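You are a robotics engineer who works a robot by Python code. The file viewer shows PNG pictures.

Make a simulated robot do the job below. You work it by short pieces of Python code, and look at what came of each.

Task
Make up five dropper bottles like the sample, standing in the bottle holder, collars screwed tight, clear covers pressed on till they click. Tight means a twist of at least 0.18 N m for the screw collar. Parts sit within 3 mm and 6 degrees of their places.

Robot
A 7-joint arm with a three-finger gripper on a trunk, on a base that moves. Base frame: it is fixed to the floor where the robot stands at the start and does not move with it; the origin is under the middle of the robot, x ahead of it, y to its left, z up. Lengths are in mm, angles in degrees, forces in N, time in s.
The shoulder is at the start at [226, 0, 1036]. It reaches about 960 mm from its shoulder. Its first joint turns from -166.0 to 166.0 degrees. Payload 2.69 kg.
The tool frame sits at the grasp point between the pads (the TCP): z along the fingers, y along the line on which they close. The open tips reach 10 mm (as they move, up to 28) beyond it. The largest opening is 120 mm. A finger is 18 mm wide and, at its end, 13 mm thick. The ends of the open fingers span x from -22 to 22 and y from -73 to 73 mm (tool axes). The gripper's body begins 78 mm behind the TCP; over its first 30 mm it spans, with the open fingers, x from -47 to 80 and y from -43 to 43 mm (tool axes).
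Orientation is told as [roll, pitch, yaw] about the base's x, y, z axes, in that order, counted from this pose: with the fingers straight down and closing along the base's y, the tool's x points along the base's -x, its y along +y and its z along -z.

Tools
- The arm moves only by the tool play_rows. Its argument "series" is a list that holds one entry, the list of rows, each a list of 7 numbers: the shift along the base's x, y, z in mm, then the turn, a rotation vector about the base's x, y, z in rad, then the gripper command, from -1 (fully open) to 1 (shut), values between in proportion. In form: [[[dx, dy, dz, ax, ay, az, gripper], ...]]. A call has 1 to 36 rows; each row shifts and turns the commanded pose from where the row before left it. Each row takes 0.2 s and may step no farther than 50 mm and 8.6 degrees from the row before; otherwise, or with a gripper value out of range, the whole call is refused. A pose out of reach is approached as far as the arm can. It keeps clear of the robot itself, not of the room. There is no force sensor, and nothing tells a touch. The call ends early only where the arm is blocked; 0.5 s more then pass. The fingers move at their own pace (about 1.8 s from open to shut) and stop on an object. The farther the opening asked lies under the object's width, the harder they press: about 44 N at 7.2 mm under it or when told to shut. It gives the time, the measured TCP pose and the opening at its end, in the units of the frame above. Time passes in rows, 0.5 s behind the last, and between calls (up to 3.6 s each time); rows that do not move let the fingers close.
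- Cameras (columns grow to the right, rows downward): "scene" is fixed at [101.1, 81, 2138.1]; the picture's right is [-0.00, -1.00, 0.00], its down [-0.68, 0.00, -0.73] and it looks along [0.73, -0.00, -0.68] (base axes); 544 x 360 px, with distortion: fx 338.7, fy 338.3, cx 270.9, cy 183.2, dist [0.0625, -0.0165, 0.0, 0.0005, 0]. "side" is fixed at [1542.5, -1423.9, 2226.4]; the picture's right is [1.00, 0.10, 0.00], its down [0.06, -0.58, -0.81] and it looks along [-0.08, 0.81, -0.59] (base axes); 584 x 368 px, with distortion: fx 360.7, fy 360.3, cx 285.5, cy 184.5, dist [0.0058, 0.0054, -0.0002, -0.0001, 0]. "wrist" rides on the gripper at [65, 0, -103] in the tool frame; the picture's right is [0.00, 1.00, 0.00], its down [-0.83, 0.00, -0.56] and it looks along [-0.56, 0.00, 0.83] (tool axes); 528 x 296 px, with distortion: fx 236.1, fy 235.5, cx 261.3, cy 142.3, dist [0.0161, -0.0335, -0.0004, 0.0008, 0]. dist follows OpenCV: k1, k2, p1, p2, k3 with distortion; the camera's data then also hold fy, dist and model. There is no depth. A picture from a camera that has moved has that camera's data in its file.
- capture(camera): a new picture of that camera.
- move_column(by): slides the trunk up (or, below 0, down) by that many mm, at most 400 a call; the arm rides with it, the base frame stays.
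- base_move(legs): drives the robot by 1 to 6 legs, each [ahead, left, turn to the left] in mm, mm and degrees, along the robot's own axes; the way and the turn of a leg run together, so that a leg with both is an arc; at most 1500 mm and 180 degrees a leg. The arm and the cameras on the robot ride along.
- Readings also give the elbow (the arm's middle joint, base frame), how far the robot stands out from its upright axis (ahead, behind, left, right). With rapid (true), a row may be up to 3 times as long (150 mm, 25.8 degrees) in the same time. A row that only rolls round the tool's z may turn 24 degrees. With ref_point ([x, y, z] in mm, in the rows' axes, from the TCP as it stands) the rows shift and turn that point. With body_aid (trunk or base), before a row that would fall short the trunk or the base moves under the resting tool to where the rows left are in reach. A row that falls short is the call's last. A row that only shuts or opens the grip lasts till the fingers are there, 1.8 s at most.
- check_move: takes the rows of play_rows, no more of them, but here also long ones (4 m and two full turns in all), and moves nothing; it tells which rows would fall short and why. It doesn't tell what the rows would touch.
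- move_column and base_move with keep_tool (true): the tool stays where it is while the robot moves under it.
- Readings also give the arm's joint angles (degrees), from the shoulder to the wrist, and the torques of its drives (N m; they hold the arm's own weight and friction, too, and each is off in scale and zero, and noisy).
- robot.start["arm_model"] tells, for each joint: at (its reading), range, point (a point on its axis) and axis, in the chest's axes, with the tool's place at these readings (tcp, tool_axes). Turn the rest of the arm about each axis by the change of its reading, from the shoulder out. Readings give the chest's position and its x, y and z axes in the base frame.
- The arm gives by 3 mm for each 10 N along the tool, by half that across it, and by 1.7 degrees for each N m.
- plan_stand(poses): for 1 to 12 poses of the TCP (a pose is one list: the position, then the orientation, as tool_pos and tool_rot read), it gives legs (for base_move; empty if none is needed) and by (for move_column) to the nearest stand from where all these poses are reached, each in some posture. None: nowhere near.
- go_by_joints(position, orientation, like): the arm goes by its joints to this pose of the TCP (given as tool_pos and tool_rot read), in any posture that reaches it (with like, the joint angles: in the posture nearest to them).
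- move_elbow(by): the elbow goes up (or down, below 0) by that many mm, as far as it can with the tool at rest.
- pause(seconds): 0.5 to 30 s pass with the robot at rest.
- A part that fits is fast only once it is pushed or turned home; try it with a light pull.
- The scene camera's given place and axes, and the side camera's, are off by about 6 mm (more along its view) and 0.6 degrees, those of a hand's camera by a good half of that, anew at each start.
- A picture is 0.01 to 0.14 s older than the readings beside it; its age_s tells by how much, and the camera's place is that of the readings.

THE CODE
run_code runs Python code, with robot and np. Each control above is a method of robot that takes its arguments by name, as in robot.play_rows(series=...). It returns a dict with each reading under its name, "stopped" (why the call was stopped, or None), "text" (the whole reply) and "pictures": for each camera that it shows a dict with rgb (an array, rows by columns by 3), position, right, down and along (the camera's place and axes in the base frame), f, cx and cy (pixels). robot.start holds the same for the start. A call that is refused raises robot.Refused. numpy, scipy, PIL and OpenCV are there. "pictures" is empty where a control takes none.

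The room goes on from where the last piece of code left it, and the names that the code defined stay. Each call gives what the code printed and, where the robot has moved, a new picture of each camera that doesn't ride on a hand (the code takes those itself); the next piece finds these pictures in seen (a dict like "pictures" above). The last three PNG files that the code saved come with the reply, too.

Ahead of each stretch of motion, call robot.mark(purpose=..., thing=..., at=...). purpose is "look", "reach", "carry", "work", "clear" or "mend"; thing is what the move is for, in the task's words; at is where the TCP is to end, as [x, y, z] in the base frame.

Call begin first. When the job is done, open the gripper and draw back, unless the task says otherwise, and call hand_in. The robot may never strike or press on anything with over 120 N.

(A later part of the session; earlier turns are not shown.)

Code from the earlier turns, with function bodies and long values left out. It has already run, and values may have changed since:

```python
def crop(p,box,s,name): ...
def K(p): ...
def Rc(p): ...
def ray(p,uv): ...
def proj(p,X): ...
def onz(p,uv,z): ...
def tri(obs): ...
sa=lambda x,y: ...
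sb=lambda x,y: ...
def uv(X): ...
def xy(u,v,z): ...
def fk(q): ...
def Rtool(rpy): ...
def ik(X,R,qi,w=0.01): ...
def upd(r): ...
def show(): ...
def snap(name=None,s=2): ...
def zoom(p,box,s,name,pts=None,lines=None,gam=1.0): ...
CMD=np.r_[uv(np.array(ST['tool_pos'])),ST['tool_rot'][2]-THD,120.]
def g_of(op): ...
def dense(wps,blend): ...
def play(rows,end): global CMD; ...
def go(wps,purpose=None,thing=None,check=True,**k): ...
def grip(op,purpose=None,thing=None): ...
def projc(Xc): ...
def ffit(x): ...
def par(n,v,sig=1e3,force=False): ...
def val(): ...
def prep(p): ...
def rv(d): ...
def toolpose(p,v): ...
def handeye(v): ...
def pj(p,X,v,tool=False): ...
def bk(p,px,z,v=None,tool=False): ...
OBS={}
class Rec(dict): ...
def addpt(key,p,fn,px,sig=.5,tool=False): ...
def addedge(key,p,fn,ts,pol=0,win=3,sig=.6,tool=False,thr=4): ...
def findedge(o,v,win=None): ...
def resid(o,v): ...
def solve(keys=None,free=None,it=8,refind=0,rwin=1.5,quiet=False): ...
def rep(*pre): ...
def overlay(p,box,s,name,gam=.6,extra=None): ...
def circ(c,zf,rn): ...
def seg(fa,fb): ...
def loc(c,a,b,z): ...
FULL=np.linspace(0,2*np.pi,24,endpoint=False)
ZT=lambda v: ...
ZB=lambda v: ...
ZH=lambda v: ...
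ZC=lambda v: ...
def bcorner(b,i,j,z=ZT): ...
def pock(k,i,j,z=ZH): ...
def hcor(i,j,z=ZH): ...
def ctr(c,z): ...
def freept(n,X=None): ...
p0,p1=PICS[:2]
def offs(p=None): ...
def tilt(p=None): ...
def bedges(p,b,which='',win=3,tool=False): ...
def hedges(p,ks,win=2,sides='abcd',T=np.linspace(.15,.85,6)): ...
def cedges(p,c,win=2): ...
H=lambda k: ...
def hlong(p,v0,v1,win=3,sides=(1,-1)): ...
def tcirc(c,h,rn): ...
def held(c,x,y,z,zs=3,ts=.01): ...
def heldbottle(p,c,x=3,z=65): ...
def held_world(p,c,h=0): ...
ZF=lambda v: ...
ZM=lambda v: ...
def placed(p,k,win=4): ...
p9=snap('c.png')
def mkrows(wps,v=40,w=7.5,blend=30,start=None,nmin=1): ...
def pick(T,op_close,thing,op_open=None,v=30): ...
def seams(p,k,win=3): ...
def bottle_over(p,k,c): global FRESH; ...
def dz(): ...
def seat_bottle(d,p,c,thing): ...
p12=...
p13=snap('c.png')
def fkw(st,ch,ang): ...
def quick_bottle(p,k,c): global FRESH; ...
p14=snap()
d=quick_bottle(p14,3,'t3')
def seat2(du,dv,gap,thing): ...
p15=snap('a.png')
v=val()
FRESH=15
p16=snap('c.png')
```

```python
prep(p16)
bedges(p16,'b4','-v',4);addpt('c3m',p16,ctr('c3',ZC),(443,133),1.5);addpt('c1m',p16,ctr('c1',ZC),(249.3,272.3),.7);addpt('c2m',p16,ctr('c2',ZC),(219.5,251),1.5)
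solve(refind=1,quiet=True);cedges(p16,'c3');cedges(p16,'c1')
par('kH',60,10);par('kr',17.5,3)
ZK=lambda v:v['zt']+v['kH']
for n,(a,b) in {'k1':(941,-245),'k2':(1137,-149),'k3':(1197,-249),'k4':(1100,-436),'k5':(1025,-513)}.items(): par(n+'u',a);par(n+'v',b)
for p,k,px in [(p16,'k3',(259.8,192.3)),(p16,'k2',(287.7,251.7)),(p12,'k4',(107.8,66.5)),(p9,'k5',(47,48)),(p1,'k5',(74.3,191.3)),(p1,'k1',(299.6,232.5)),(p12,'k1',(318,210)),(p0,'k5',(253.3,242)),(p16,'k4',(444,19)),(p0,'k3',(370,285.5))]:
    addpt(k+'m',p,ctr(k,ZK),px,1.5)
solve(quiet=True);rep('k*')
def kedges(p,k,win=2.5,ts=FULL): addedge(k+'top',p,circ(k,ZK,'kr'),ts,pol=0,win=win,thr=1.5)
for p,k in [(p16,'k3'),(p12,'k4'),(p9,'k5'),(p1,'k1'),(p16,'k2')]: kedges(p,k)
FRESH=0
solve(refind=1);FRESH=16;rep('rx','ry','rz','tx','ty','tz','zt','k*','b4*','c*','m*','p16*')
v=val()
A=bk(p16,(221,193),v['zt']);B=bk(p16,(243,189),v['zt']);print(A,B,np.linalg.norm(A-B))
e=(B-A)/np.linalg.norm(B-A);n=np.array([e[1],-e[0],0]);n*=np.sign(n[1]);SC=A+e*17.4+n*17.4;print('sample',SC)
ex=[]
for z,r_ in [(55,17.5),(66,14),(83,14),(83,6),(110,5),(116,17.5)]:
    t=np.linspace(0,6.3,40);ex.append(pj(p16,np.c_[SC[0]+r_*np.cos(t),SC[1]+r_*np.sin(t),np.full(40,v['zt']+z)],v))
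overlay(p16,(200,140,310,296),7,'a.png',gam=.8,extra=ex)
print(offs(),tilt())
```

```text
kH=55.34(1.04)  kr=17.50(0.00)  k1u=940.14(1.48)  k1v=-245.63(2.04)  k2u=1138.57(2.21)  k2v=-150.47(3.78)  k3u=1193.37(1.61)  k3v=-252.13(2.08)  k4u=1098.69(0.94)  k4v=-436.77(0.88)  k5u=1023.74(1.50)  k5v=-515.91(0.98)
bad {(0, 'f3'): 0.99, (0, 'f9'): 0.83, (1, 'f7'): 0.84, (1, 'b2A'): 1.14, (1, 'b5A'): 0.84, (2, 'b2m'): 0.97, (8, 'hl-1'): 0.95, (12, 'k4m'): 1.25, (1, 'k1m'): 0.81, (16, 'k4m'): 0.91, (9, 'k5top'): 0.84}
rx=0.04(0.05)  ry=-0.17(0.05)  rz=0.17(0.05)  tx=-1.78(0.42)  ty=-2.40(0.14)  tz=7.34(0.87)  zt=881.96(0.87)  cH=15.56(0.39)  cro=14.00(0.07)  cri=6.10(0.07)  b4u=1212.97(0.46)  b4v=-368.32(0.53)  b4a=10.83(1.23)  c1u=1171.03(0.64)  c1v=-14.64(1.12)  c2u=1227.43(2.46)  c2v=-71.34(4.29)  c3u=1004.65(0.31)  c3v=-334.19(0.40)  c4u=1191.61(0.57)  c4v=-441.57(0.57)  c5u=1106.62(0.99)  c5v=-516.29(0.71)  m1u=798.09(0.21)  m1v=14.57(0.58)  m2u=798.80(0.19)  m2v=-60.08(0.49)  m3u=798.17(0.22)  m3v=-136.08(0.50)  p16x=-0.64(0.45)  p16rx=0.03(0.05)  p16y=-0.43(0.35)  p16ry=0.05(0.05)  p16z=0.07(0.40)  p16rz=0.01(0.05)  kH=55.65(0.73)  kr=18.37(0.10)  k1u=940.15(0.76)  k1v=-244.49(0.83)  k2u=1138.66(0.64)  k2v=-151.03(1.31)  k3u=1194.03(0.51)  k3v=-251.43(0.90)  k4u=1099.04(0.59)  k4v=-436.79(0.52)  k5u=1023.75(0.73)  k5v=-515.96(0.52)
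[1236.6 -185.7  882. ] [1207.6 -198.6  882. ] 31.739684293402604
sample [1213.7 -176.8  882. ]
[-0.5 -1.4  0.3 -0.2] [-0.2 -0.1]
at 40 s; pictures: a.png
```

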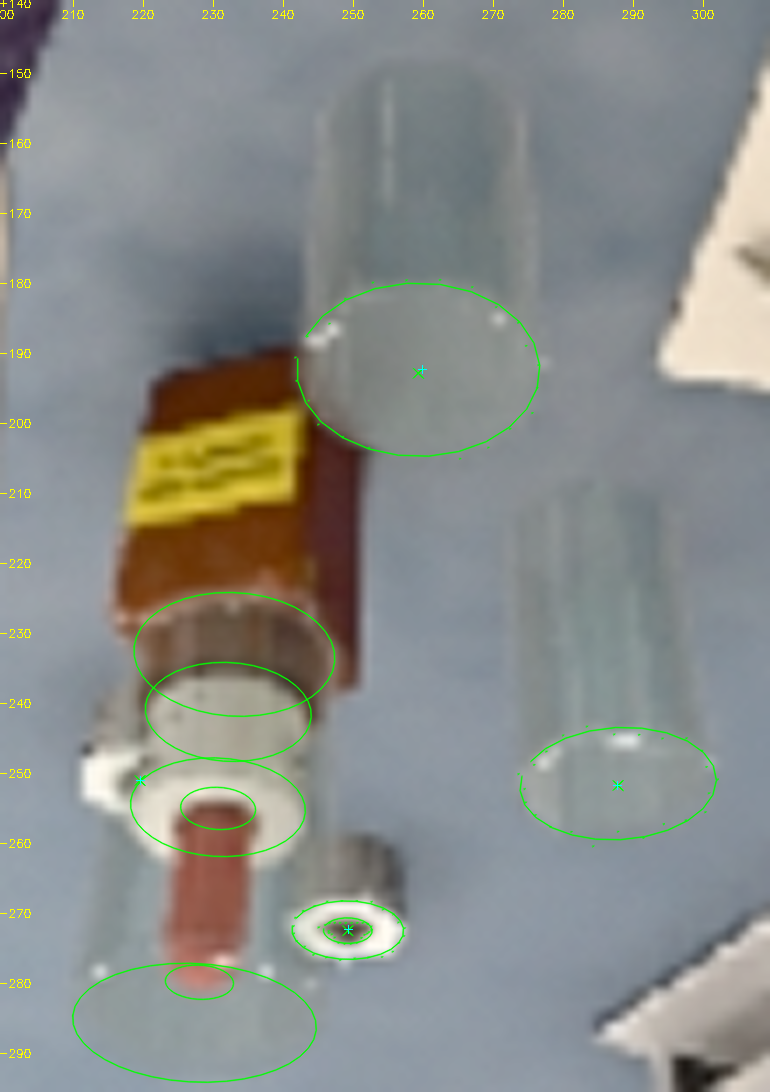

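```python
v=val();T=np.array([v['b4u']-.5,v['b4v']+.4,948,v['b4a']+90+.1])
pick(T,26,'fourth bottle',50)
h=H(4);yaw=90+v['ha'];hu,hv=h[0]-2.5,h[1]+1.2
r=go([(CMD[0],CMD[1],1022,CMD[3]),(1120,-368,1064,98),(990,-335,1060,95),(hu+25,hv-40,1008,yaw),(hu,hv,994,yaw),(hu,hv,975.5,yaw)],'carry','fourth bottle',blend=[30,40,50,25,10],v=45)
p17=snap('c.png')
d=bottle_over(p17,4,'t4')
```

```text
t 42.6 stop None pos [1256.1  172.6  947.4] uv [1212.7 -370.2  947.4] rot [0.0, 0.0, 125.8] open 36.2 
  q [-10.2, 105.4, 95.1, 46.6, 75.4, 96.9, 42.8] tq [-1.38, 22.51, -5.84, -3.29, -0.13, -0.01, 0.05] elbow [ 904.9 -185.1 1130.5]
  cmd [1212.5 -367.9  948.   100.9   26. ] meas-cmd [ 0.2 -2.3 -0.6] 0.07 rows 7
t 46.0 stop None pos [812.8 144.2 976.9] uv [ 798.3 -210.   976.9] rot [0.0, -0.2, 114.2] open 36.2 
  q [-76.6, 102.6, 55.8, 142.4, 55.0, 99.5, 18.2] tq [-1.67, 9.86, -5.3, -5.76, -0.24, -0.03, 0.06] elbow [ 661.7  113.  1133.3]
  cmd [ 794.7 -209.7  975.5   89.6   26. ] meas-cmd [ 3.6 -0.4  1.4] -0.21 rows 15
pic 17 [ 840.    83.3 1077.9]
bad {(0, 'f3'): 1.0, (0, 'f9'): 0.83, (1, 'f7'): 0.85, (1, 'b2A'): 1.14, (1, 'b5A'): 0.84, (2, 'b2m'): 0.96, (8, 'hl-1'): 0.95, (12, 'k4m'): 1.25, (1, 'k1m'): 0.81, (16, 'k4m'): 0.91, (9, 'k5top'): 0.84}
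p17x=-0.35(0.19)  p17rx=-0.01(0.05)  p17y=-0.05(0.27)  p17ry=-0.00(0.06)  p17z=-0.42(0.27)  p17rz=0.02(0.05)  t4x=-1.21(0.41)  t4y=-0.61(0.17)  t4z=64.25(0.96)  t4sx=0.01(0.00)  t4sy=0.00(0.00)  t4a=-0.19(0.71)
need [-1.1 -1.4 -5. ] offs [ 3.  -1.4  0.6 -0.1] tilt [-0.   0.3]
at 46 s; pictures: scene, side, c.png, a.png, b.png
```

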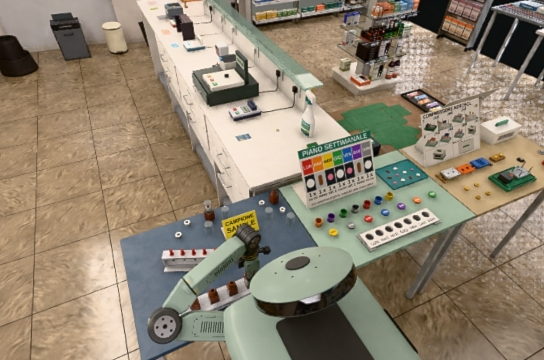

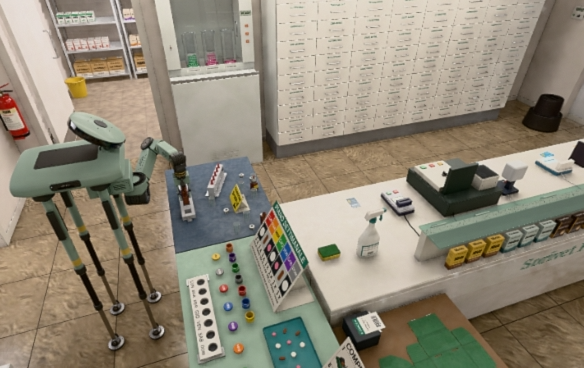

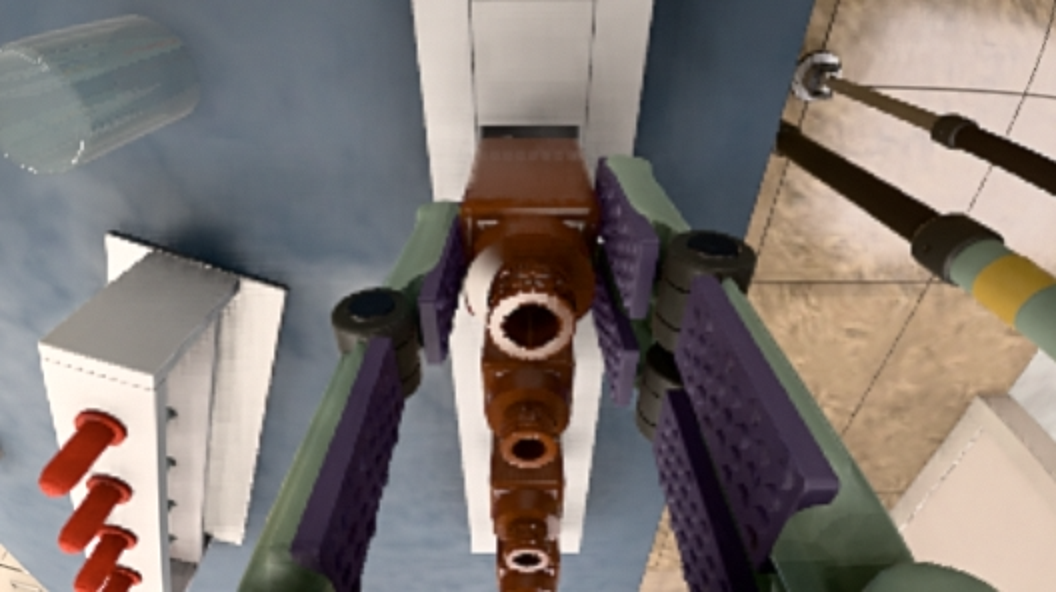

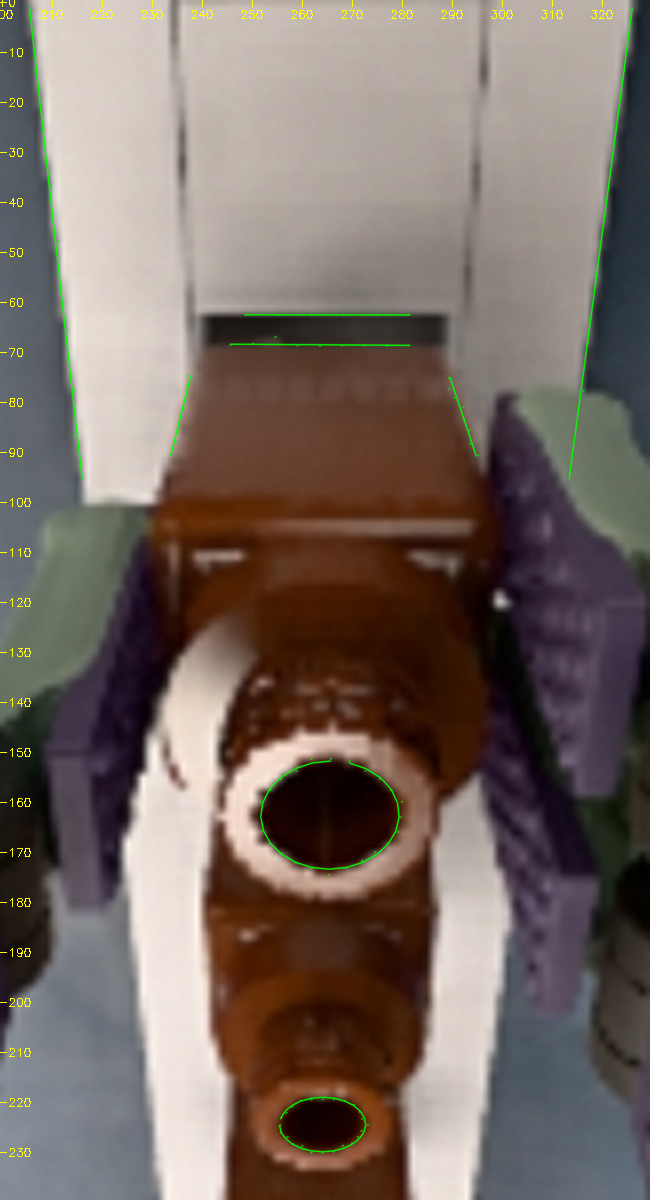

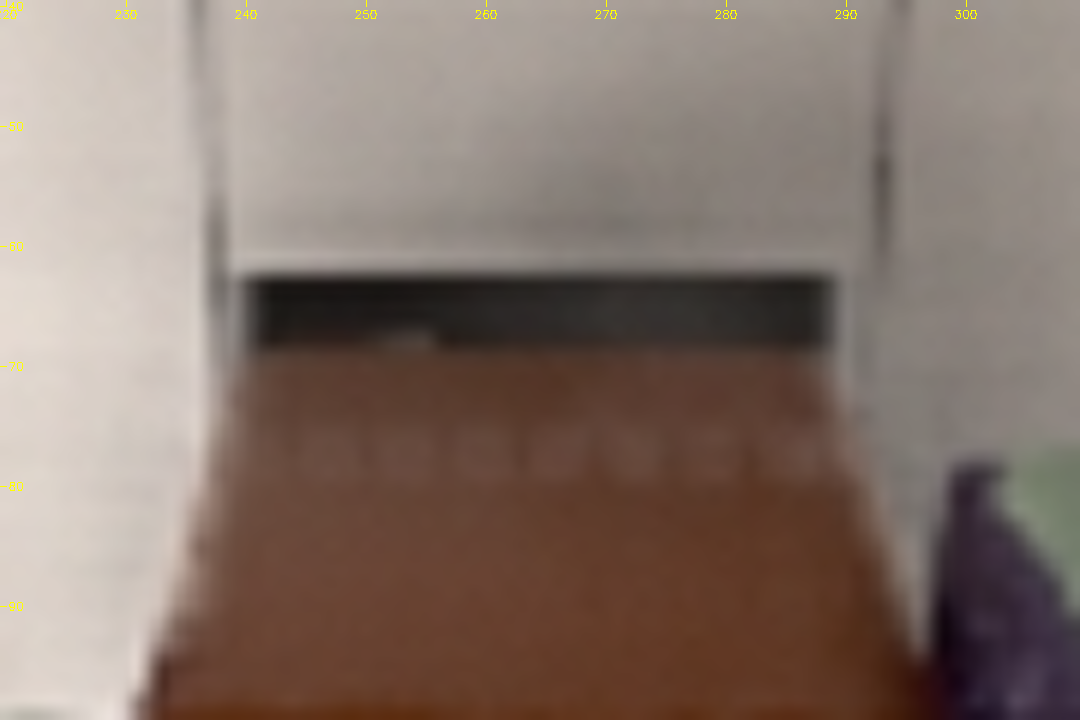

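```python
ok=seat2(-.7,-1.4,4.8,'fourth bottle')
p18=snap('a.png');prep(p18)
if ok:
    FRESH=18;placed(p18,4);placed(p18,3);hlong(p18,-125,-65);v=val()
    r=go([(CMD[0],CMD[1],1030,CMD[3]),(v['b5u'],v['b5v'],1020,v['b5a'],60)],'reach','fifth bottle',blend=[20],v=48)
    p19=snap('c.png');prep(p19)
    bedges(p19,'b5','-u',5);solve(refind=2);rep('b5*','m4*');print(offs(),tilt());overlay(p19,(200,20,330,130),7,'b.png')
```

```text
t 47.1 stop None pos [811.5 141.9 963.6] uv [ 796.2 -211.6  963.6] rot [-0.3, 0.1, 114.5] open 36.2 
  q [-76.9, 101.8, 57.0, 144.0, 56.5, 98.4, 17.6] tq [-1.66, 8.84, -4.49, -4.81, -0.66, 0.46, 0.08] elbow [ 663.6  116.8 1126.3]
  cmd [ 794.  -211.1  963.7   89.6   26. ] meas-cmd [ 2.2 -0.5 -0.1] 0.09 rows 4
t 48.0 stop None pos [811.4 141.8 951.6] uv [ 796.  -211.6  951.6] rot [-0.3, 0.0, 114.5] open 36.2 
  q [-76.9, 101.0, 59.0, 145.1, 58.4, 97.6, 17.4] tq [-1.15, 9.05, -2.65, -3.13, -0.88, 0.7, 0.13] elbow [ 662.   117.4 1122.6]
  cmd [ 794.  -211.1  950.    89.6   26. ] meas-cmd [ 2.1 -0.6  1.6] 0.09 rows 3
t 48.8 stop None pos [809.6 141.1 949.8] uv [ 794.1 -211.5  949.8] rot [-0.3, 0.0, 114.5] open 51.9 
  q [-77.1, 100.8, 59.4, 145.5, 58.8, 97.4, 17.3] tq [-1.0, 9.14, -5.32, -5.22, -0.06, -0.03, 0.09] elbow [ 662.4  116.7 1118.8]
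  cmd [ 794.  -211.1  950.    89.6   52. ] meas-cmd [ 0.1 -0.4 -0.2] 0.09 rows 1
pic 18 [ 836.2   83.6 1051.3]
t 52.8 stop None pos [1284.6   38.6 1021.4] uv [1182.3 -503.8 1021.4] rot [-0.2, 0.0, 31.7] open 60.1 
  q [17.5, 106.9, 82.0, 14.4, 93.3, 108.2, 141.0] tq [-1.45, 23.12, -2.07, -0.36, -0.14, 0.03, 0.03] elbow [ 874.6 -350.3 1143.8]
  cmd [1180.5 -505.8 1020.     6.8   60. ] meas-cmd [1.8 2.  1.4] 0.14 rows 15
pic 19 [1229.4    4.3 1123.8]
bad {(0, 'f3'): 0.99, (0, 'f9'): 0.82, (1, 'f7'): 0.85, (1, 'b2A'): 1.14, (2, 'b2m'): 0.97, (8, 'hl-1'): 0.95, (12, 'k4m'): 1.25, (1, 'k1m'): 0.81, (16, 'k4m'): 0.9, (9, 'k5top'): 0.84}
b5u=1180.66(0.62)  b5v=-505.70(0.47)  b5a=6.46(1.42)  m4u=796.21(0.22)  m4v=-209.97(0.45)
[1.5 1.9 1.6 0. ] [ 0.1 -0. ]
at 53 s; pictures: scene, side, a.png, c.png, b.png
```

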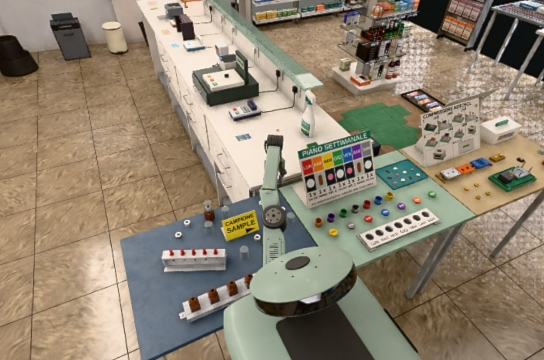

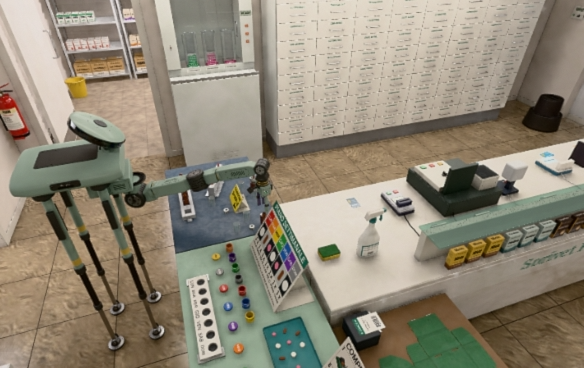

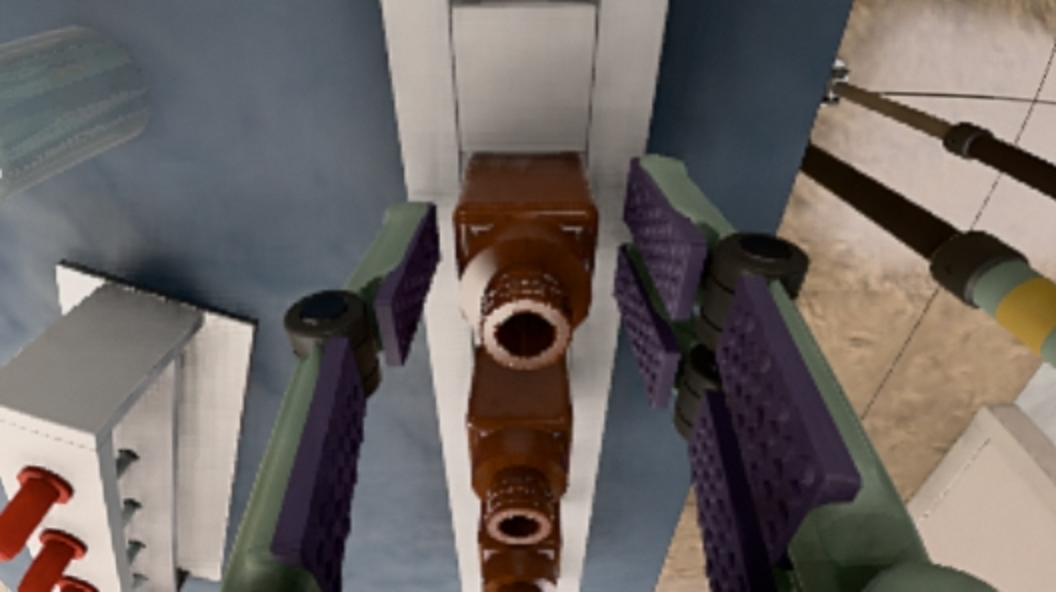

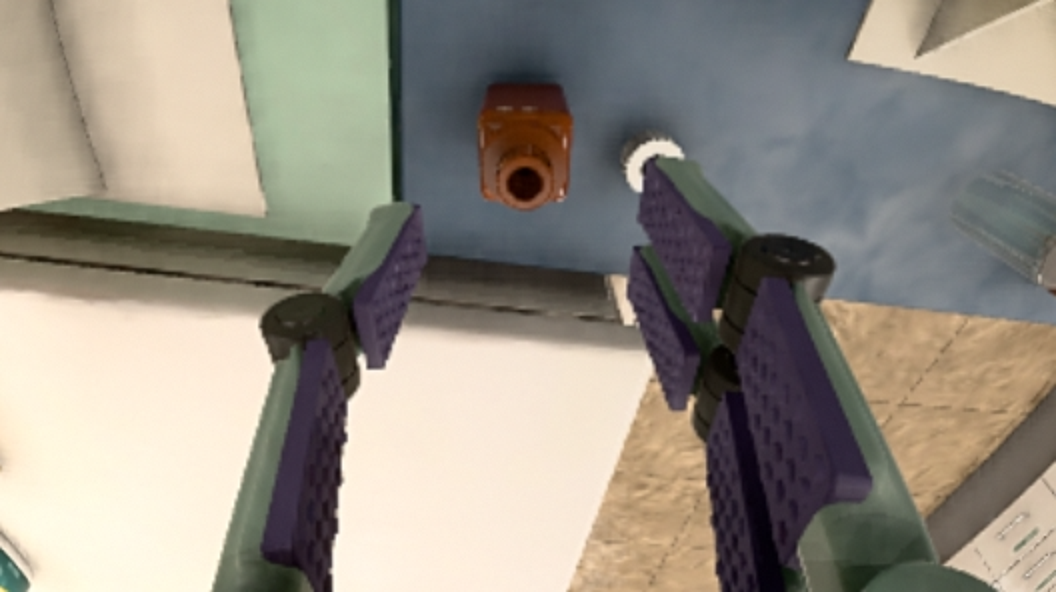

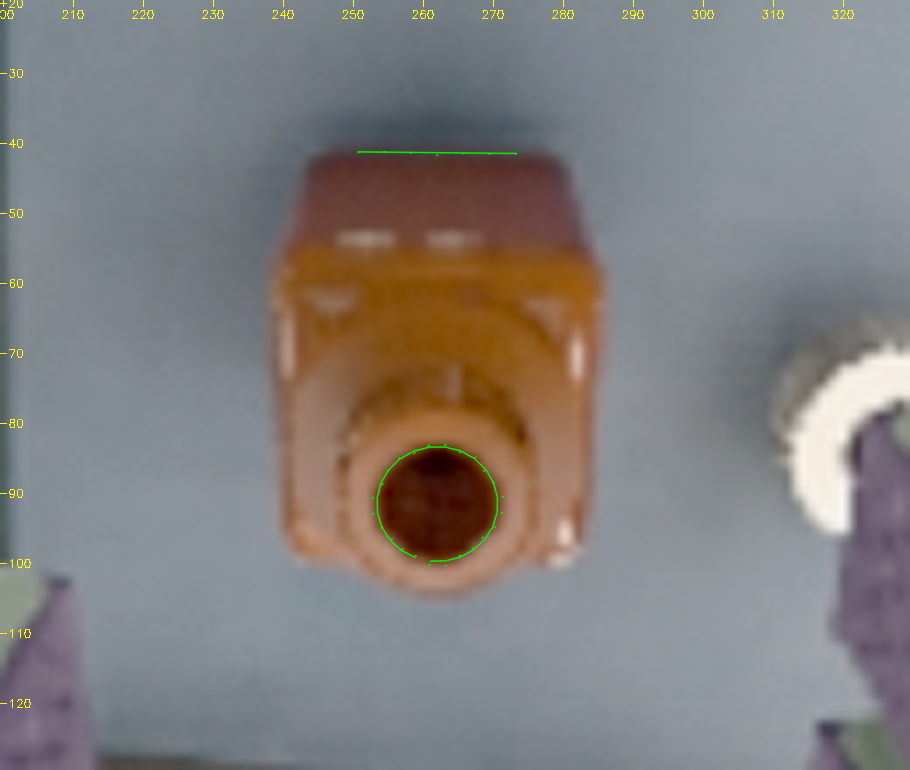

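```python
v=val();T=np.array([v['b5u']-.8,v['b5v']+.0,947.5,v['b5a']])
pick(T,26,'fifth bottle',50)
h=H(5);yaw=90+v['ha'];hu,hv=h[0]-2.0,h[1]+.8
r=go([(CMD[0]-4,CMD[1]+2,1016,CMD[3]),(1080,-465,1028,CMD[3]+15),(hu+25,hv-40,1005,yaw-5),(hu,hv,992,yaw),(hu,hv,975.5,yaw)],'carry','fifth bottle',blend=[22,40,25,10],v=45)
p20=snap('c.png')
d=bottle_over(p20,5,'t5')
```

```text
t 55.1 stop None pos [1281.4   37.6  946.8] uv [1179.  -503.4  946.8] rot [-0.1, 0.0, 31.7] open 35.8 
  q [5.1, 101.1, 85.3, 39.3, 86.5, 101.4, 128.4] tq [-0.78, 23.05, -5.21, -1.17, -0.07, 0.03, -0.01] elbow [ 905.6 -280.5 1111.2]
  cmd [1179.9 -505.7  947.5    6.5   26. ] meas-cmd [-0.9  2.4 -0.7] 0.44 rows 7
t 58.6 stop None pos [841.3  76.  974.3] uv [ 795.6 -283.9  974.3] rot [-0.2, -0.1, 114.5] open 35.8 
  q [-62.2, 107.4, 58.1, 141.7, 54.5, 94.6, 4.7] tq [-1.06, 9.38, -5.61, -6.39, -0.21, 0.0, 0.06] elbow [ 739.9   67.6 1163.1]
  cmd [ 794.7 -285.2  975.5   89.6   26. ] meas-cmd [ 0.9  1.3 -1.2] 0.09 rows 15
pic 20 [ 867.6   17.9 1078.4]
bad {(0, 'f3'): 1.0, (0, 'f9'): 0.82, (1, 'f7'): 0.85, (1, 'b2A'): 1.13, (2, 'b2m'): 0.97, (8, 'hl-1'): 0.95, (12, 'k4m'): 1.25, (1, 'k1m'): 0.81, (16, 'k4m'): 0.91, (9, 'k5top'): 0.84}
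p20x=-0.24(0.20)  p20rx=-0.01(0.06)  p20y=-0.20(0.29)  p20ry=-0.02(0.06)  p20z=-0.24(0.27)  p20rz=0.03(0.05)  t5x=-0.24(0.37)  t5y=-0.45(0.17)  t5z=64.19(0.93)  t5sx=0.00(0.00)  t5sy=0.00(0.00)  t5a=0.08(0.70)
need [ 1.  -2.7 -4.1] offs [ 0.5  1.5 -0.4  0.1] tilt [0.  0.2]
at 59 s; pictures: scene, side, c.png, a.png, b.png
```

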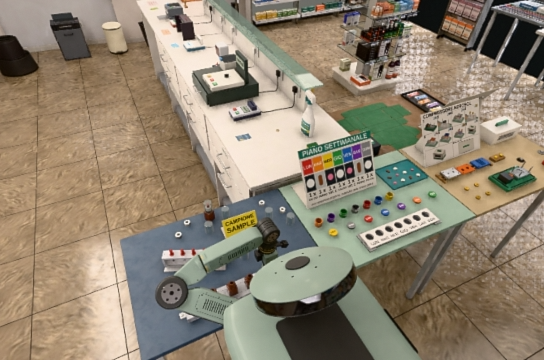

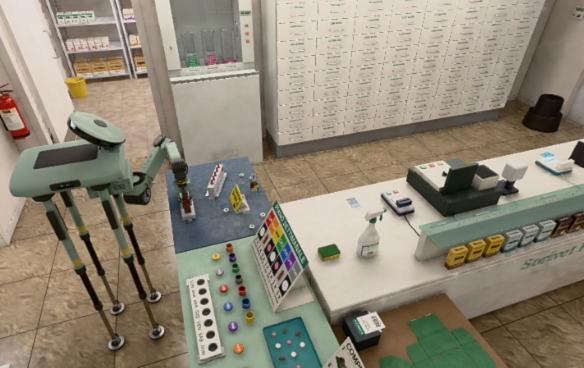

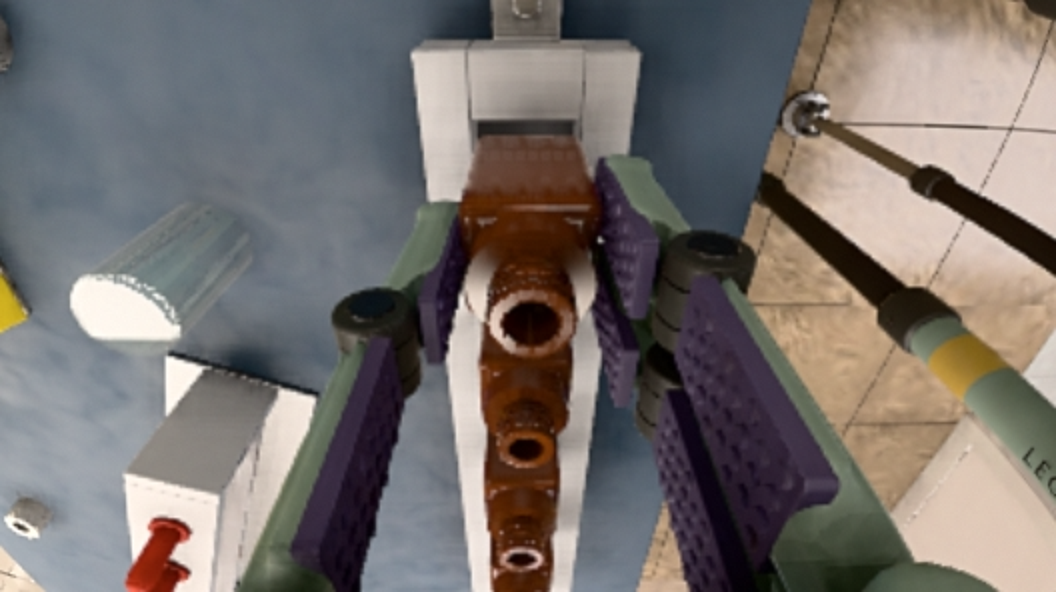

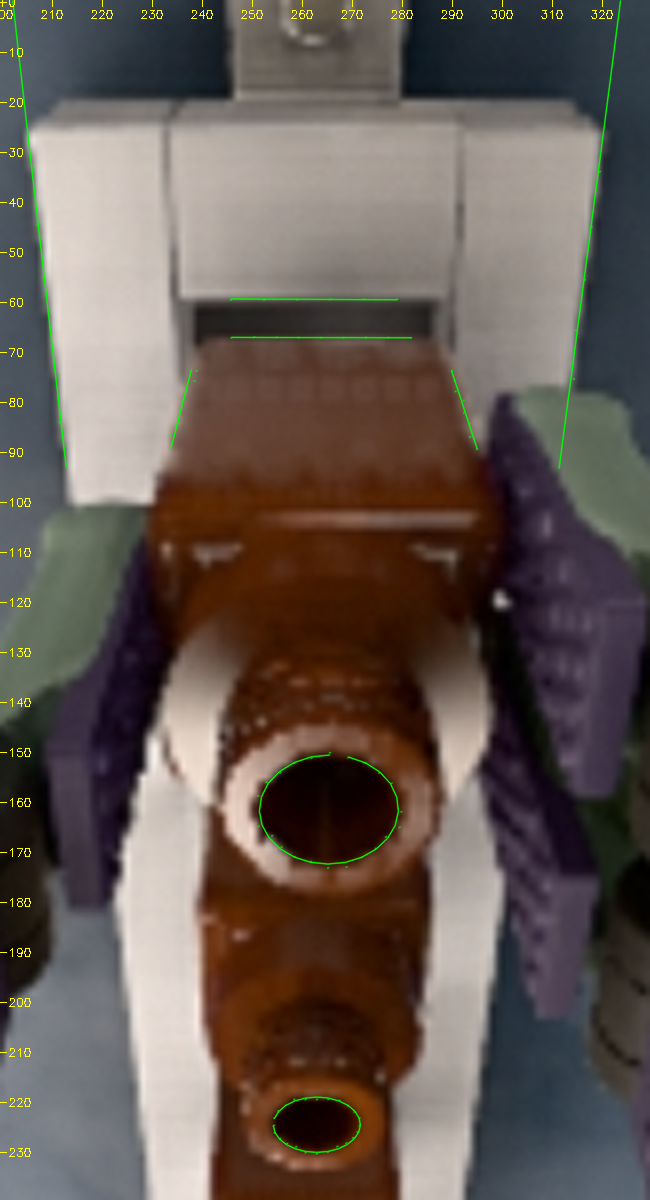

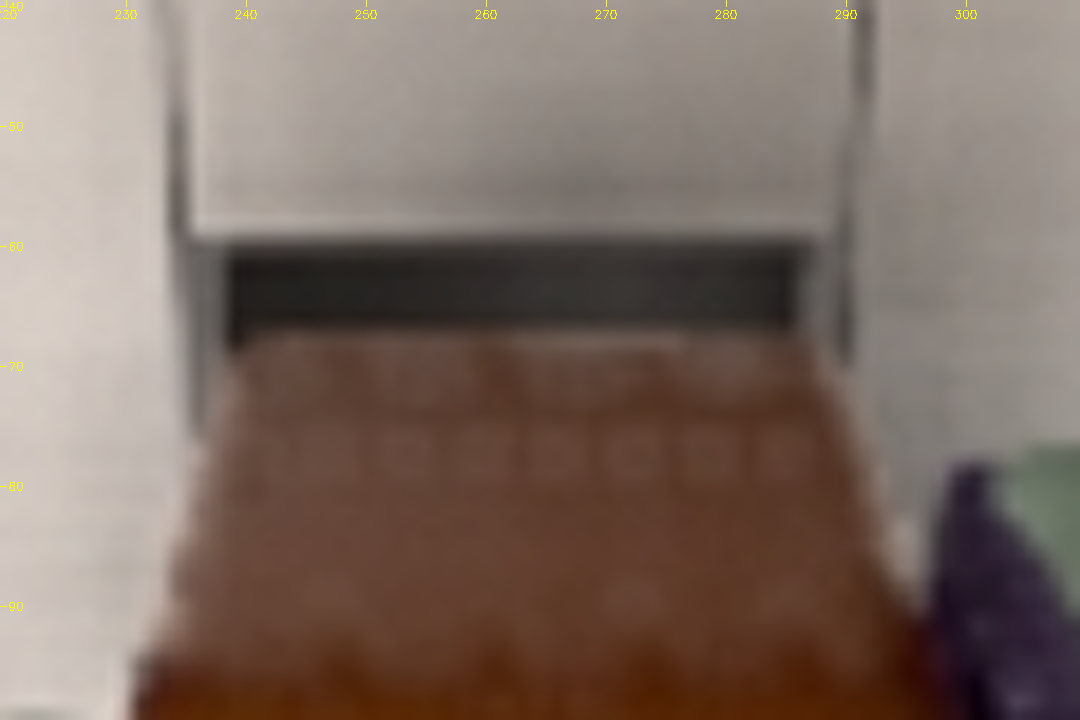

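```python
ok=seat2(.8,-2.1,4.2,'fifth bottle')
p21=snap('c.png');prep(p21)
zoom(p17,(0,100,160,296),6,'a.png',gam=.9);zoom(p13,(0,20,130,296),4,'b.png',gam=.9)
```

```text
t 59.6 stop None pos [843.5  73.  963.2] uv [ 796.3 -287.5  963.2] rot [-0.2, -0.1, 114.5] open 35.8 
  q [-61.6, 107.1, 60.1, 142.5, 56.2, 93.3, 4.2] tq [-1.09, 8.54, -5.76, -5.52, -0.1, -0.05, 0.02] elbow [ 742.6   69.3 1158.9]
  cmd [ 795.5 -287.3  964.3   89.6   26. ] meas-cmd [ 0.9 -0.2 -1.1] 0.09 rows 4
t 60.5 stop None pos [841.7  72.5 952.9] uv [ 794.5 -287.2  952.9] rot [-0.3, 0.0, 114.5] open 35.8 
  q [-61.7, 106.4, 61.8, 143.8, 58.1, 92.2, 3.8] tq [-1.09, 8.1, -3.35, -3.7, -0.32, 0.02, 0.0] elbow [ 745.7   69.1 1153.5]
  cmd [ 795.5 -287.3  950.6   89.6   26. ] meas-cmd [-1.   0.1  2.3] 0.09 rows 3
t 61.3 stop None pos [841.8  73.3 950. ] uv [ 794.9 -286.6  950. ] rot [-0.3, 0.0, 114.5] open 52.0 
  q [-61.7, 106.4, 62.1, 143.9, 58.3, 92.1, 3.8] tq [-1.14, 8.85, -5.66, -5.54, -0.15, -0.02, 0.04] elbow [ 740.    71.5 1154.4]
  cmd [ 795.5 -287.3  950.6   89.6   52. ] meas-cmd [-0.6  0.8 -0.6] 0.09 rows 1
pic 21 [ 869.9   14.1 1051.8]
at 61 s; pictures: scene, side, c.png, a.png, b.png
```

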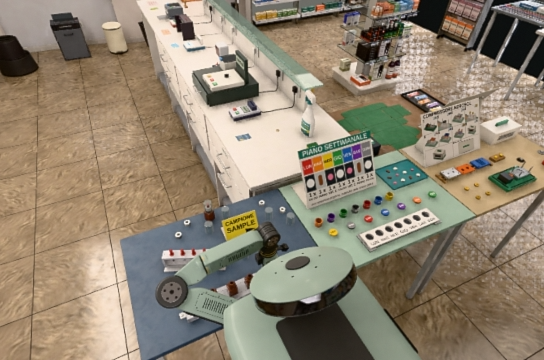

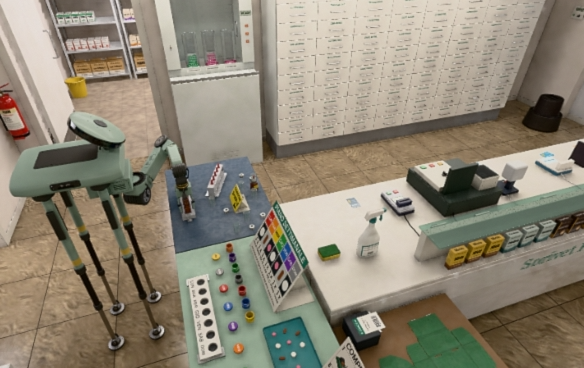

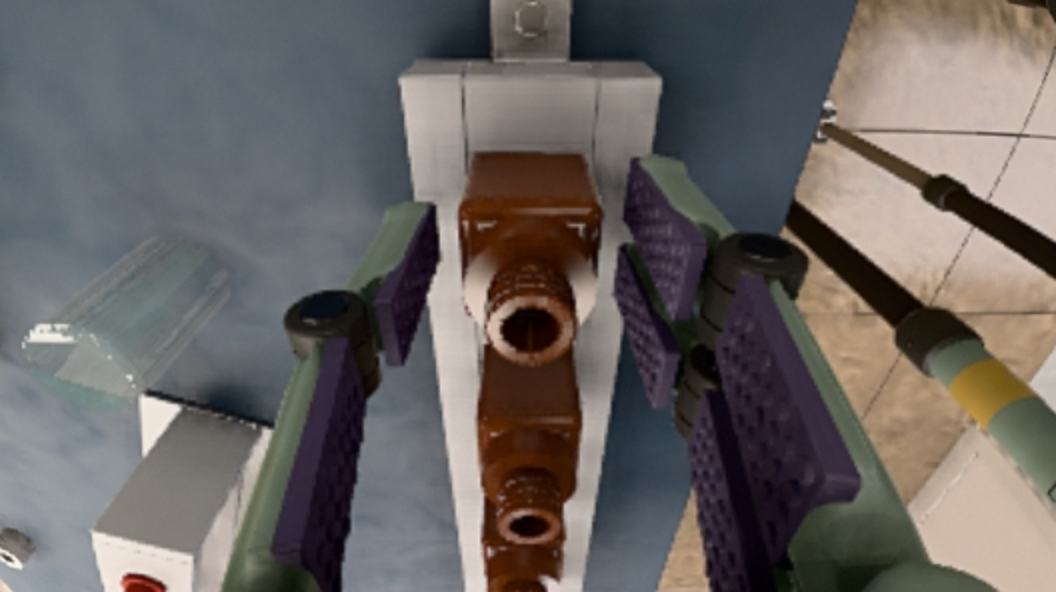

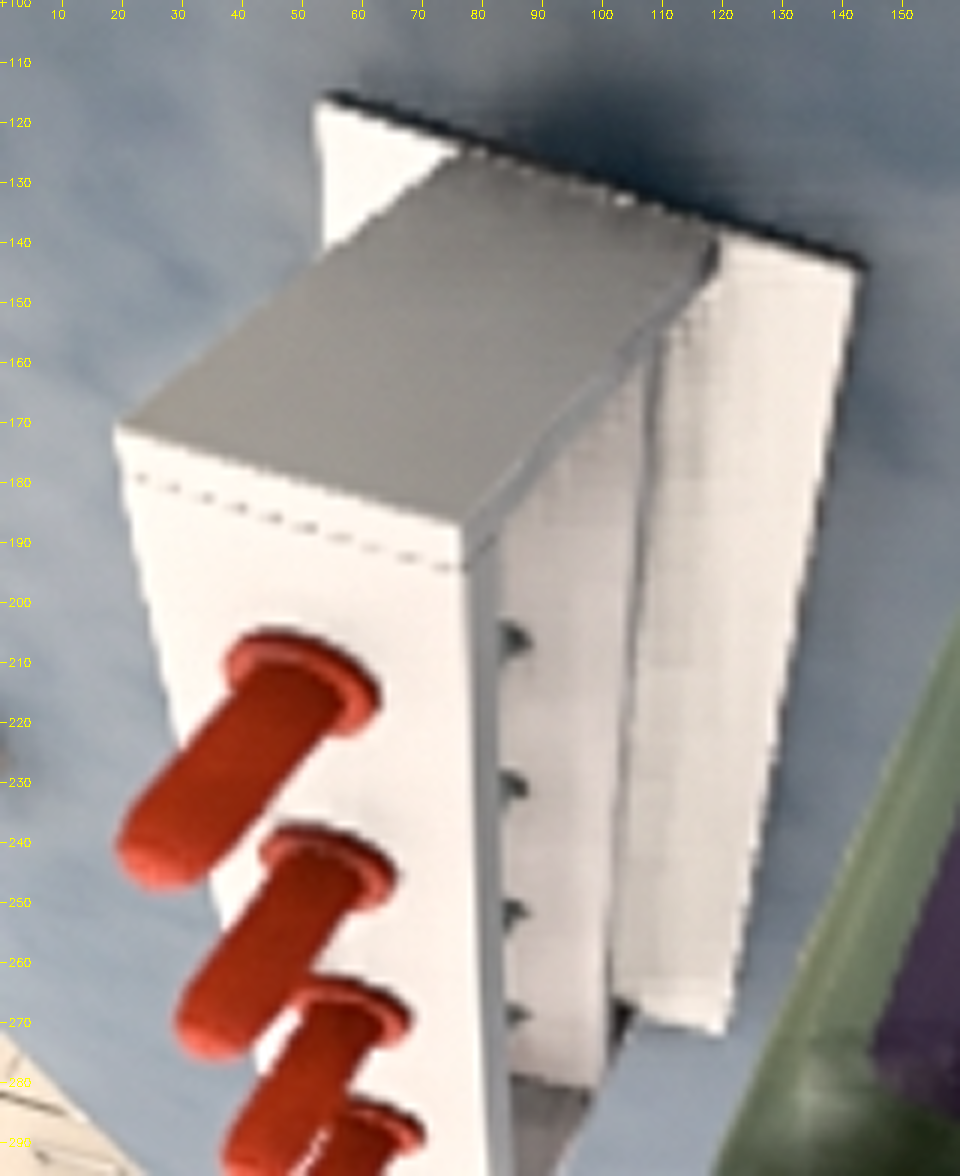

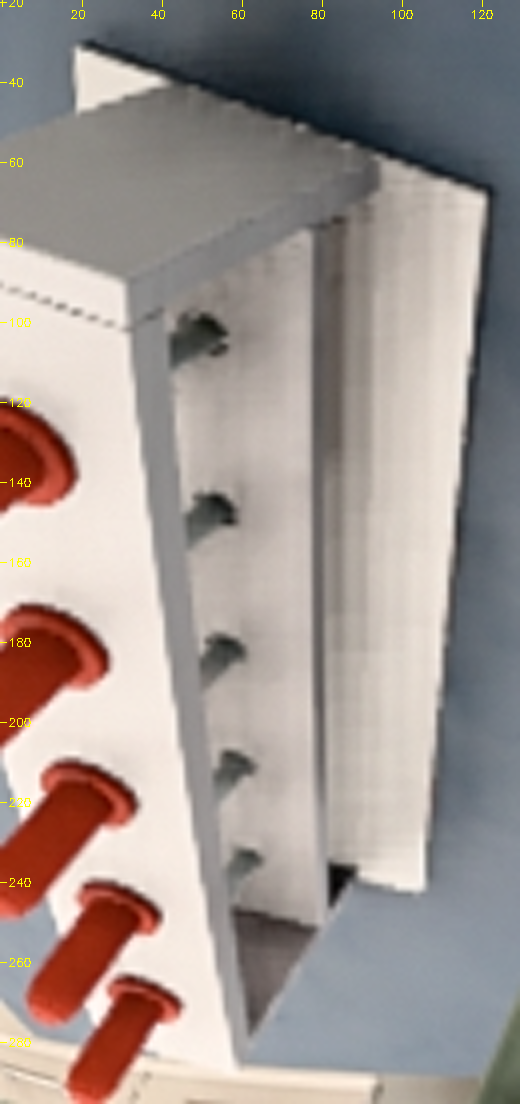

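```python
FRESH=21;placed(p21,5);placed(p21,4);hlong(p21,-185,-140)
for n,x in [('ru',1000),('rv',-45),('ra',-24),('rp',45),('rH',77),('rl',120),('rw',20),('rw2',40),('rb',4),('dfr',9.3),('dft',2.5),('dbr',5),('dH',30)]: par(n,x,30 if n[0]=='r' else 5)
ZR=lambda v:v['zt']+v['rH']
def rcor(i,j,w='rw',z=ZR): return loc('r',lambda v:i*v[w],lambda v:j*v['rl'],z)
ZRB=lambda v:v['zt']+v['rb']
for p,key,f,px in [(p17,'a',rcor(1,-1),(18.5,170.5)),(p17,'b',rcor(-1,-1),(76.7,187.2)),(p17,'c',rcor(1,-1,'rw2',ZRB),(52,116.2)),(p17,'d',rcor(-1,-1,'rw2',ZRB),(143,144.8)),(p17,'e',rcor(-1,1,'rw2',ZRB),(120.5,272)),
  (p13,'b',rcor(-1,-1),(31.5,90.5)),(p13,'c',rcor(1,-1,'rw2',ZRB),(18.3,31.2)),(p13,'d',rcor(-1,-1,'rw2',ZRB),(121.5,67.5)),(p13,'e',rcor(-1,1,'rw2',ZRB),(105.5,242.3)),(p13,'f',rcor(-1,1),(59.5,286)),
  (p1,'a',rcor(1,-1),(329.7,266.8)),(p1,'b',rcor(-1,-1),(355.7,258.7)),(p1,'c',rcor(1,-1,'rw2',ZRB),(310,232.5)),(p21,'a',rcor(1,-1),(45.3,265.8)),(p20,'a',rcor(1,-1),(61.5,237.5))]: addpt('r'+key,p,f,px,.8)
solve(quiet=True);rep('r*')
v=val()
for k in range(1,6):
    X=loc('r',0,(3-k)*45,ZR)(v);par(f'd{k}u',X[0],5);par(f'd{k}v',X[1],5)
def campos(p,v,tool=False):
    th=handeye(v)[1]
    if tool: return th
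    R,t=toolpose(p,v);return R@th+t
def silh(p,fa,fb,rn,side,tool=False):
    def f(v,t):
        A=np.array(fa(v));B=np.array(fb(v));a=(B-A)/np.linalg.norm(B-A);w=campos(p,v,tool)-A;w-=a*(w@a);D=np.linalg.norm(w);w/=D;r=v[rn]
        o=r*(w*r/D+side*np.cross(a,w)*np.sqrt(1-(r/D)**2));return A+o+t[:,None]*(B-A)
    return f
def sphs(p,fc,rn,up,tool=False):
    def f(v,t):
        C=np.array(fc(v));w=campos(p,v,tool)-C;D=np.linalg.norm(w);w/=D;r=v[rn];e=np.array(up,float);e-=w*(e@w);e/=np.linalg.norm(e);g=np.cross(w,e)
        return C+w*r*r/D+r*np.sqrt(1-(r/D)**2)*(np.cos(t)[:,None]*e+np.sin(t)[:,None]*g)
    return f
def arc_towards(p,c,half,n=12,away=False):
    v=val();w=campos(p,v)[:2]-[v[c+'u'],v[c+'v']];a=np.arctan2(w[1],w[0])+(np.pi if away else 0);return a+np.linspace(-half,half,n)
def dedges(p,c,zf=ZR,top=True,win=3,flange=True):
    prep(p)
    if flange: addedge(c+'fl',p,circ(c,zf,'dfr'),arc_towards(p,c,1.3),pol=0,win=win)
    if top:
        addedge(c+'tp',p,sphs(p,ctr(c,lambda v:zf(v)+v['dH']-v['dbr']),'dbr',(0,0,1)),np.linspace(-1.5,1.5,11),win=win)
    for s_ in (1,-1): addedge(c+f's{s_}',p,silh(p,ctr(c,lambda v:zf(v)+12),ctr(c,lambda v:zf(v)+v['dH']-v['dbr']),'dbr',s_),np.linspace(0,1,5),win=win)
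for p,c,px in [(p17,'d5',(27,241)),(p17,'d4',(36,270)),(p13,'d2',(12,270.5)),(p13,'d1',(22,291))]:
    addpt(c+'m',p,ctr(c,lambda v:ZR(v)+v['dH']-v['dbr']),px,2)
for p,c,px in [(p17,'d5',(50,213.5)),(p17,'d4',(54.5,244.5)),(p17,'d3',(58,268.5)),(p13,'d3',(21.5,217.5)),(p13,'d2',(29.5,246.5)),(p13,'d1',(35.5,269))]:
    addpt(c+'f',p,ctr(c,lambda v:ZR(v)+1),px,2)
solve(quiet=True);rep('d*')
for p,c in [(p17,'d5'),(p17,'d4'),(p13,'d2'),(p13,'d1'),(p13,'d3'),(p17,'d3')]: dedges(p,c,top=not (c=='d3'),win=2)
FRESH=13;solve(refind=2);FRESH=21;rep('d*','r*','m*')
overlay(p17,(0,160,100,296),7,'a.png',gam=.9);overlay(p13,(0,190,70,296),9,'b.png',gam=.9)
```

```text
rx=0.04(0.04)  ry=-0.21(0.04)  rz=0.17(0.04)  ru=999.98(0.96)  rv=-46.12(1.19)  ra=-23.48(0.15)  rp=45.00(0.00)  rH=68.30(0.69)  rl=126.40(0.90)  rw=19.85(0.24)  rw2=39.66(0.34)  rb=3.45(1.00)
dfr=9.30(0.00)  dft=2.50(0.00)  dbr=4.42(3.57)  dH=30.58(3.57)  d1u=1036.74(2.48)  d1v=36.83(2.65)  d2u=1019.19(2.25)  d2v=-3.74(2.28)  d3u=1001.46(1.91)  d3v=-45.02(2.06)  d4u=982.94(1.95)  d4v=-86.21(2.21)  d5u=965.23(1.71)  d5v=-127.51(1.78)
bad {(0, 'f3'): 1.0, (0, 'f9'): 0.84, (1, 'f7'): 0.86, (0, 'b1A'): 0.8, (1, 'b2A'): 1.16, (2, 'b2m'): 0.98, (8, 'hl-1'): 0.95, (12, 'k4m'): 1.25, (1, 'k1m'): 0.81, (16, 'k4m'): 0.92, (9, 'k5top'): 0.84, (13, 'rf'): 0.98, (20, 'ra'): 0.83, (17, 'd5m'): 2.02, (17, 'd4m'): 1.41, (13, 'd2m'): 1.57}
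rx=0.04(0.04)  ry=-0.21(0.04)  rz=0.16(0.04)  m1u=798.08(0.21)  m1v=14.75(0.50)  m2u=798.79(0.18)  m2v=-59.91(0.43)  m3u=798.21(0.18)  m3v=-135.93(0.40)  m4u=796.25(0.19)  m4v=-210.25(0.39)  m5u=796.49(0.22)  m5v=-286.34(0.43)  ru=999.63(0.84)  rv=-46.56(1.06)  ra=-23.49(0.15)  rp=45.00(0.00)  rH=68.53(0.61)  rl=126.18(0.85)  rw=19.83(0.24)  rw2=39.60(0.33)  rb=3.78(0.91)  dfr=8.94(0.21)  dft=2.50(0.00)  dbr=5.68(0.06)  dH=30.11(0.21)  d1u=1037.84(0.97)  d1v=38.04(1.14)  d2u=1019.54(0.87)  d2v=-3.39(0.96)  d3u=1001.44(0.77)  d3v=-44.66(0.82)  d4u=983.09(0.75)  d4v=-86.20(0.78)  d5u=965.19(0.68)  d5v=-127.32(0.65)
at 61 s; pictures: a.png, b.png
```

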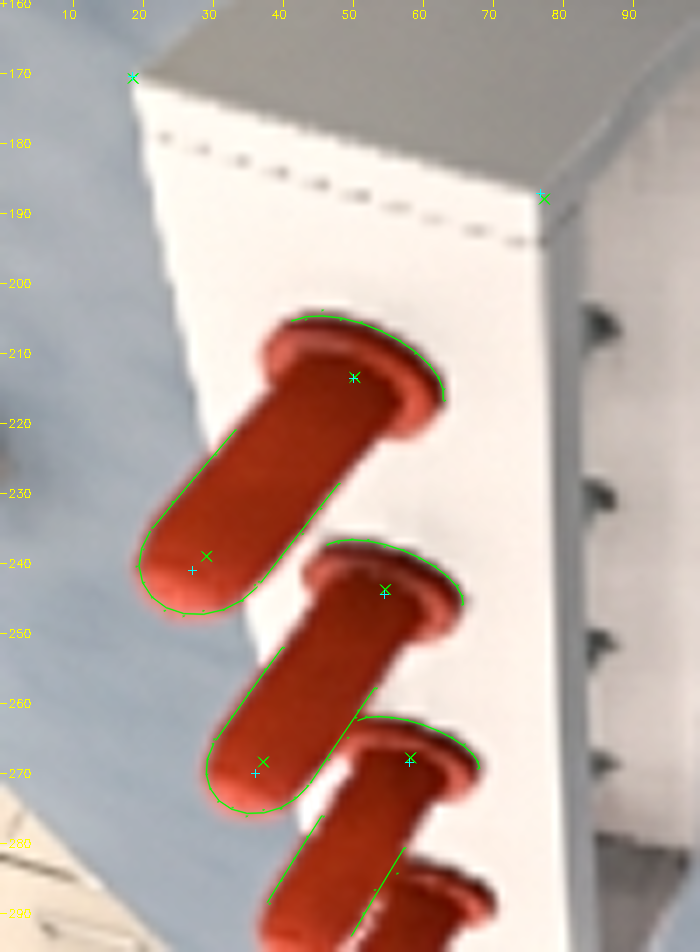

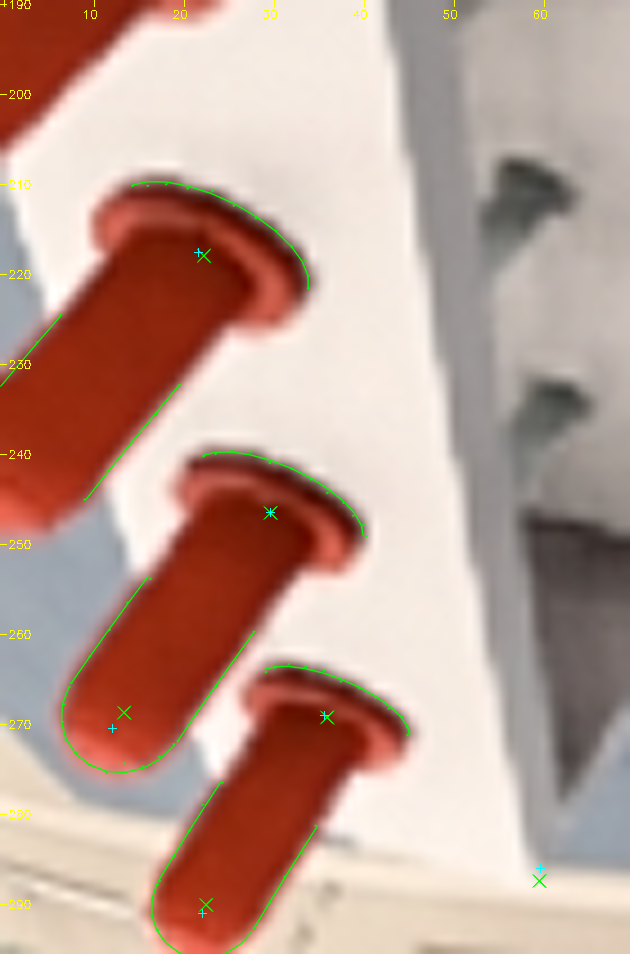

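```python
for k in [q for q in OBS if q[1] in ('d5m','d4m','d2m','d1m','d5f','d4f','d3f','d2f','d1f')]: del OBS[k]
v=val();YR=90+v['ra']
r=go([(CMD[0],CMD[1],1030,CMD[3]),(v['d5u'],v['d5v'],1030,YR,34),(v['d5u'],v['d5v'],1018,YR,34)],'reach','first dropper',blend=[18,10],v=45)
p22=snap('c.png');prep(p22)
for c in ('d5','d4','d3'): dedges(p22,c,win=4)
FRESH=22;solve(refind=2);rep('d*','p22*');print(offs(),tilt());overlay(p22,(200,60,330,280),5,'b.png',gam=.9)
```

```text
t 63.6 stop None pos [ 929.7  289.3 1017.5] uv [ 965.3 -127.3 1017.5] rot [0.1, 0.2, 91.6] open 33.6 
  q [-70.4, 106.0, 67.5, 110.1, 66.5, 104.4, 67.7] tq [-1.38, 13.05, -8.09, -4.29, -0.04, -0.08, 0.07] elbow [ 699.    97.4 1148.9]
  cmd [ 965.2 -127.3 1018.    66.5   34. ] meas-cmd [ 0.1 -0.  -0.5] 0.29 rows 9
pic 22 [ 930.5  224.6 1121. ]
bad {(0, 'f3'): 1.0, (0, 'f9'): 0.83, (1, 'f7'): 0.86, (0, 'b1A'): 0.8, (1, 'b2A'): 1.16, (2, 'b2m'): 0.98, (8, 'hl-1'): 0.95, (12, 'k4m'): 1.25, (1, 'k1m'): 0.81, (16, 'k4m'): 0.92, (9, 'k5top'): 0.84, (13, 'rf'): 0.99}
dfr=9.12(0.13)  dft=2.50(0.00)  dbr=5.71(0.05)  dH=30.04(0.18)  d1u=1037.75(0.77)  d1v=37.95(0.94)  d2u=1019.47(0.67)  d2v=-3.48(0.79)  d3u=1001.38(0.53)  d3v=-44.75(0.66)  d4u=983.13(0.49)  d4v=-86.11(0.59)  d5u=965.17(0.44)  d5v=-127.30(0.50)  p22x=0.21(0.38)  p22rx=0.01(0.06)  p22y=0.06(0.34)  p22ry=0.00(0.06)  p22z=-0.21(0.41)  p22rz=0.00(0.06)
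[-0.3 -0.  -0.1  0.1] [-0. -0.]
at 64 s; pictures: scene, side, c.png, b.png
```

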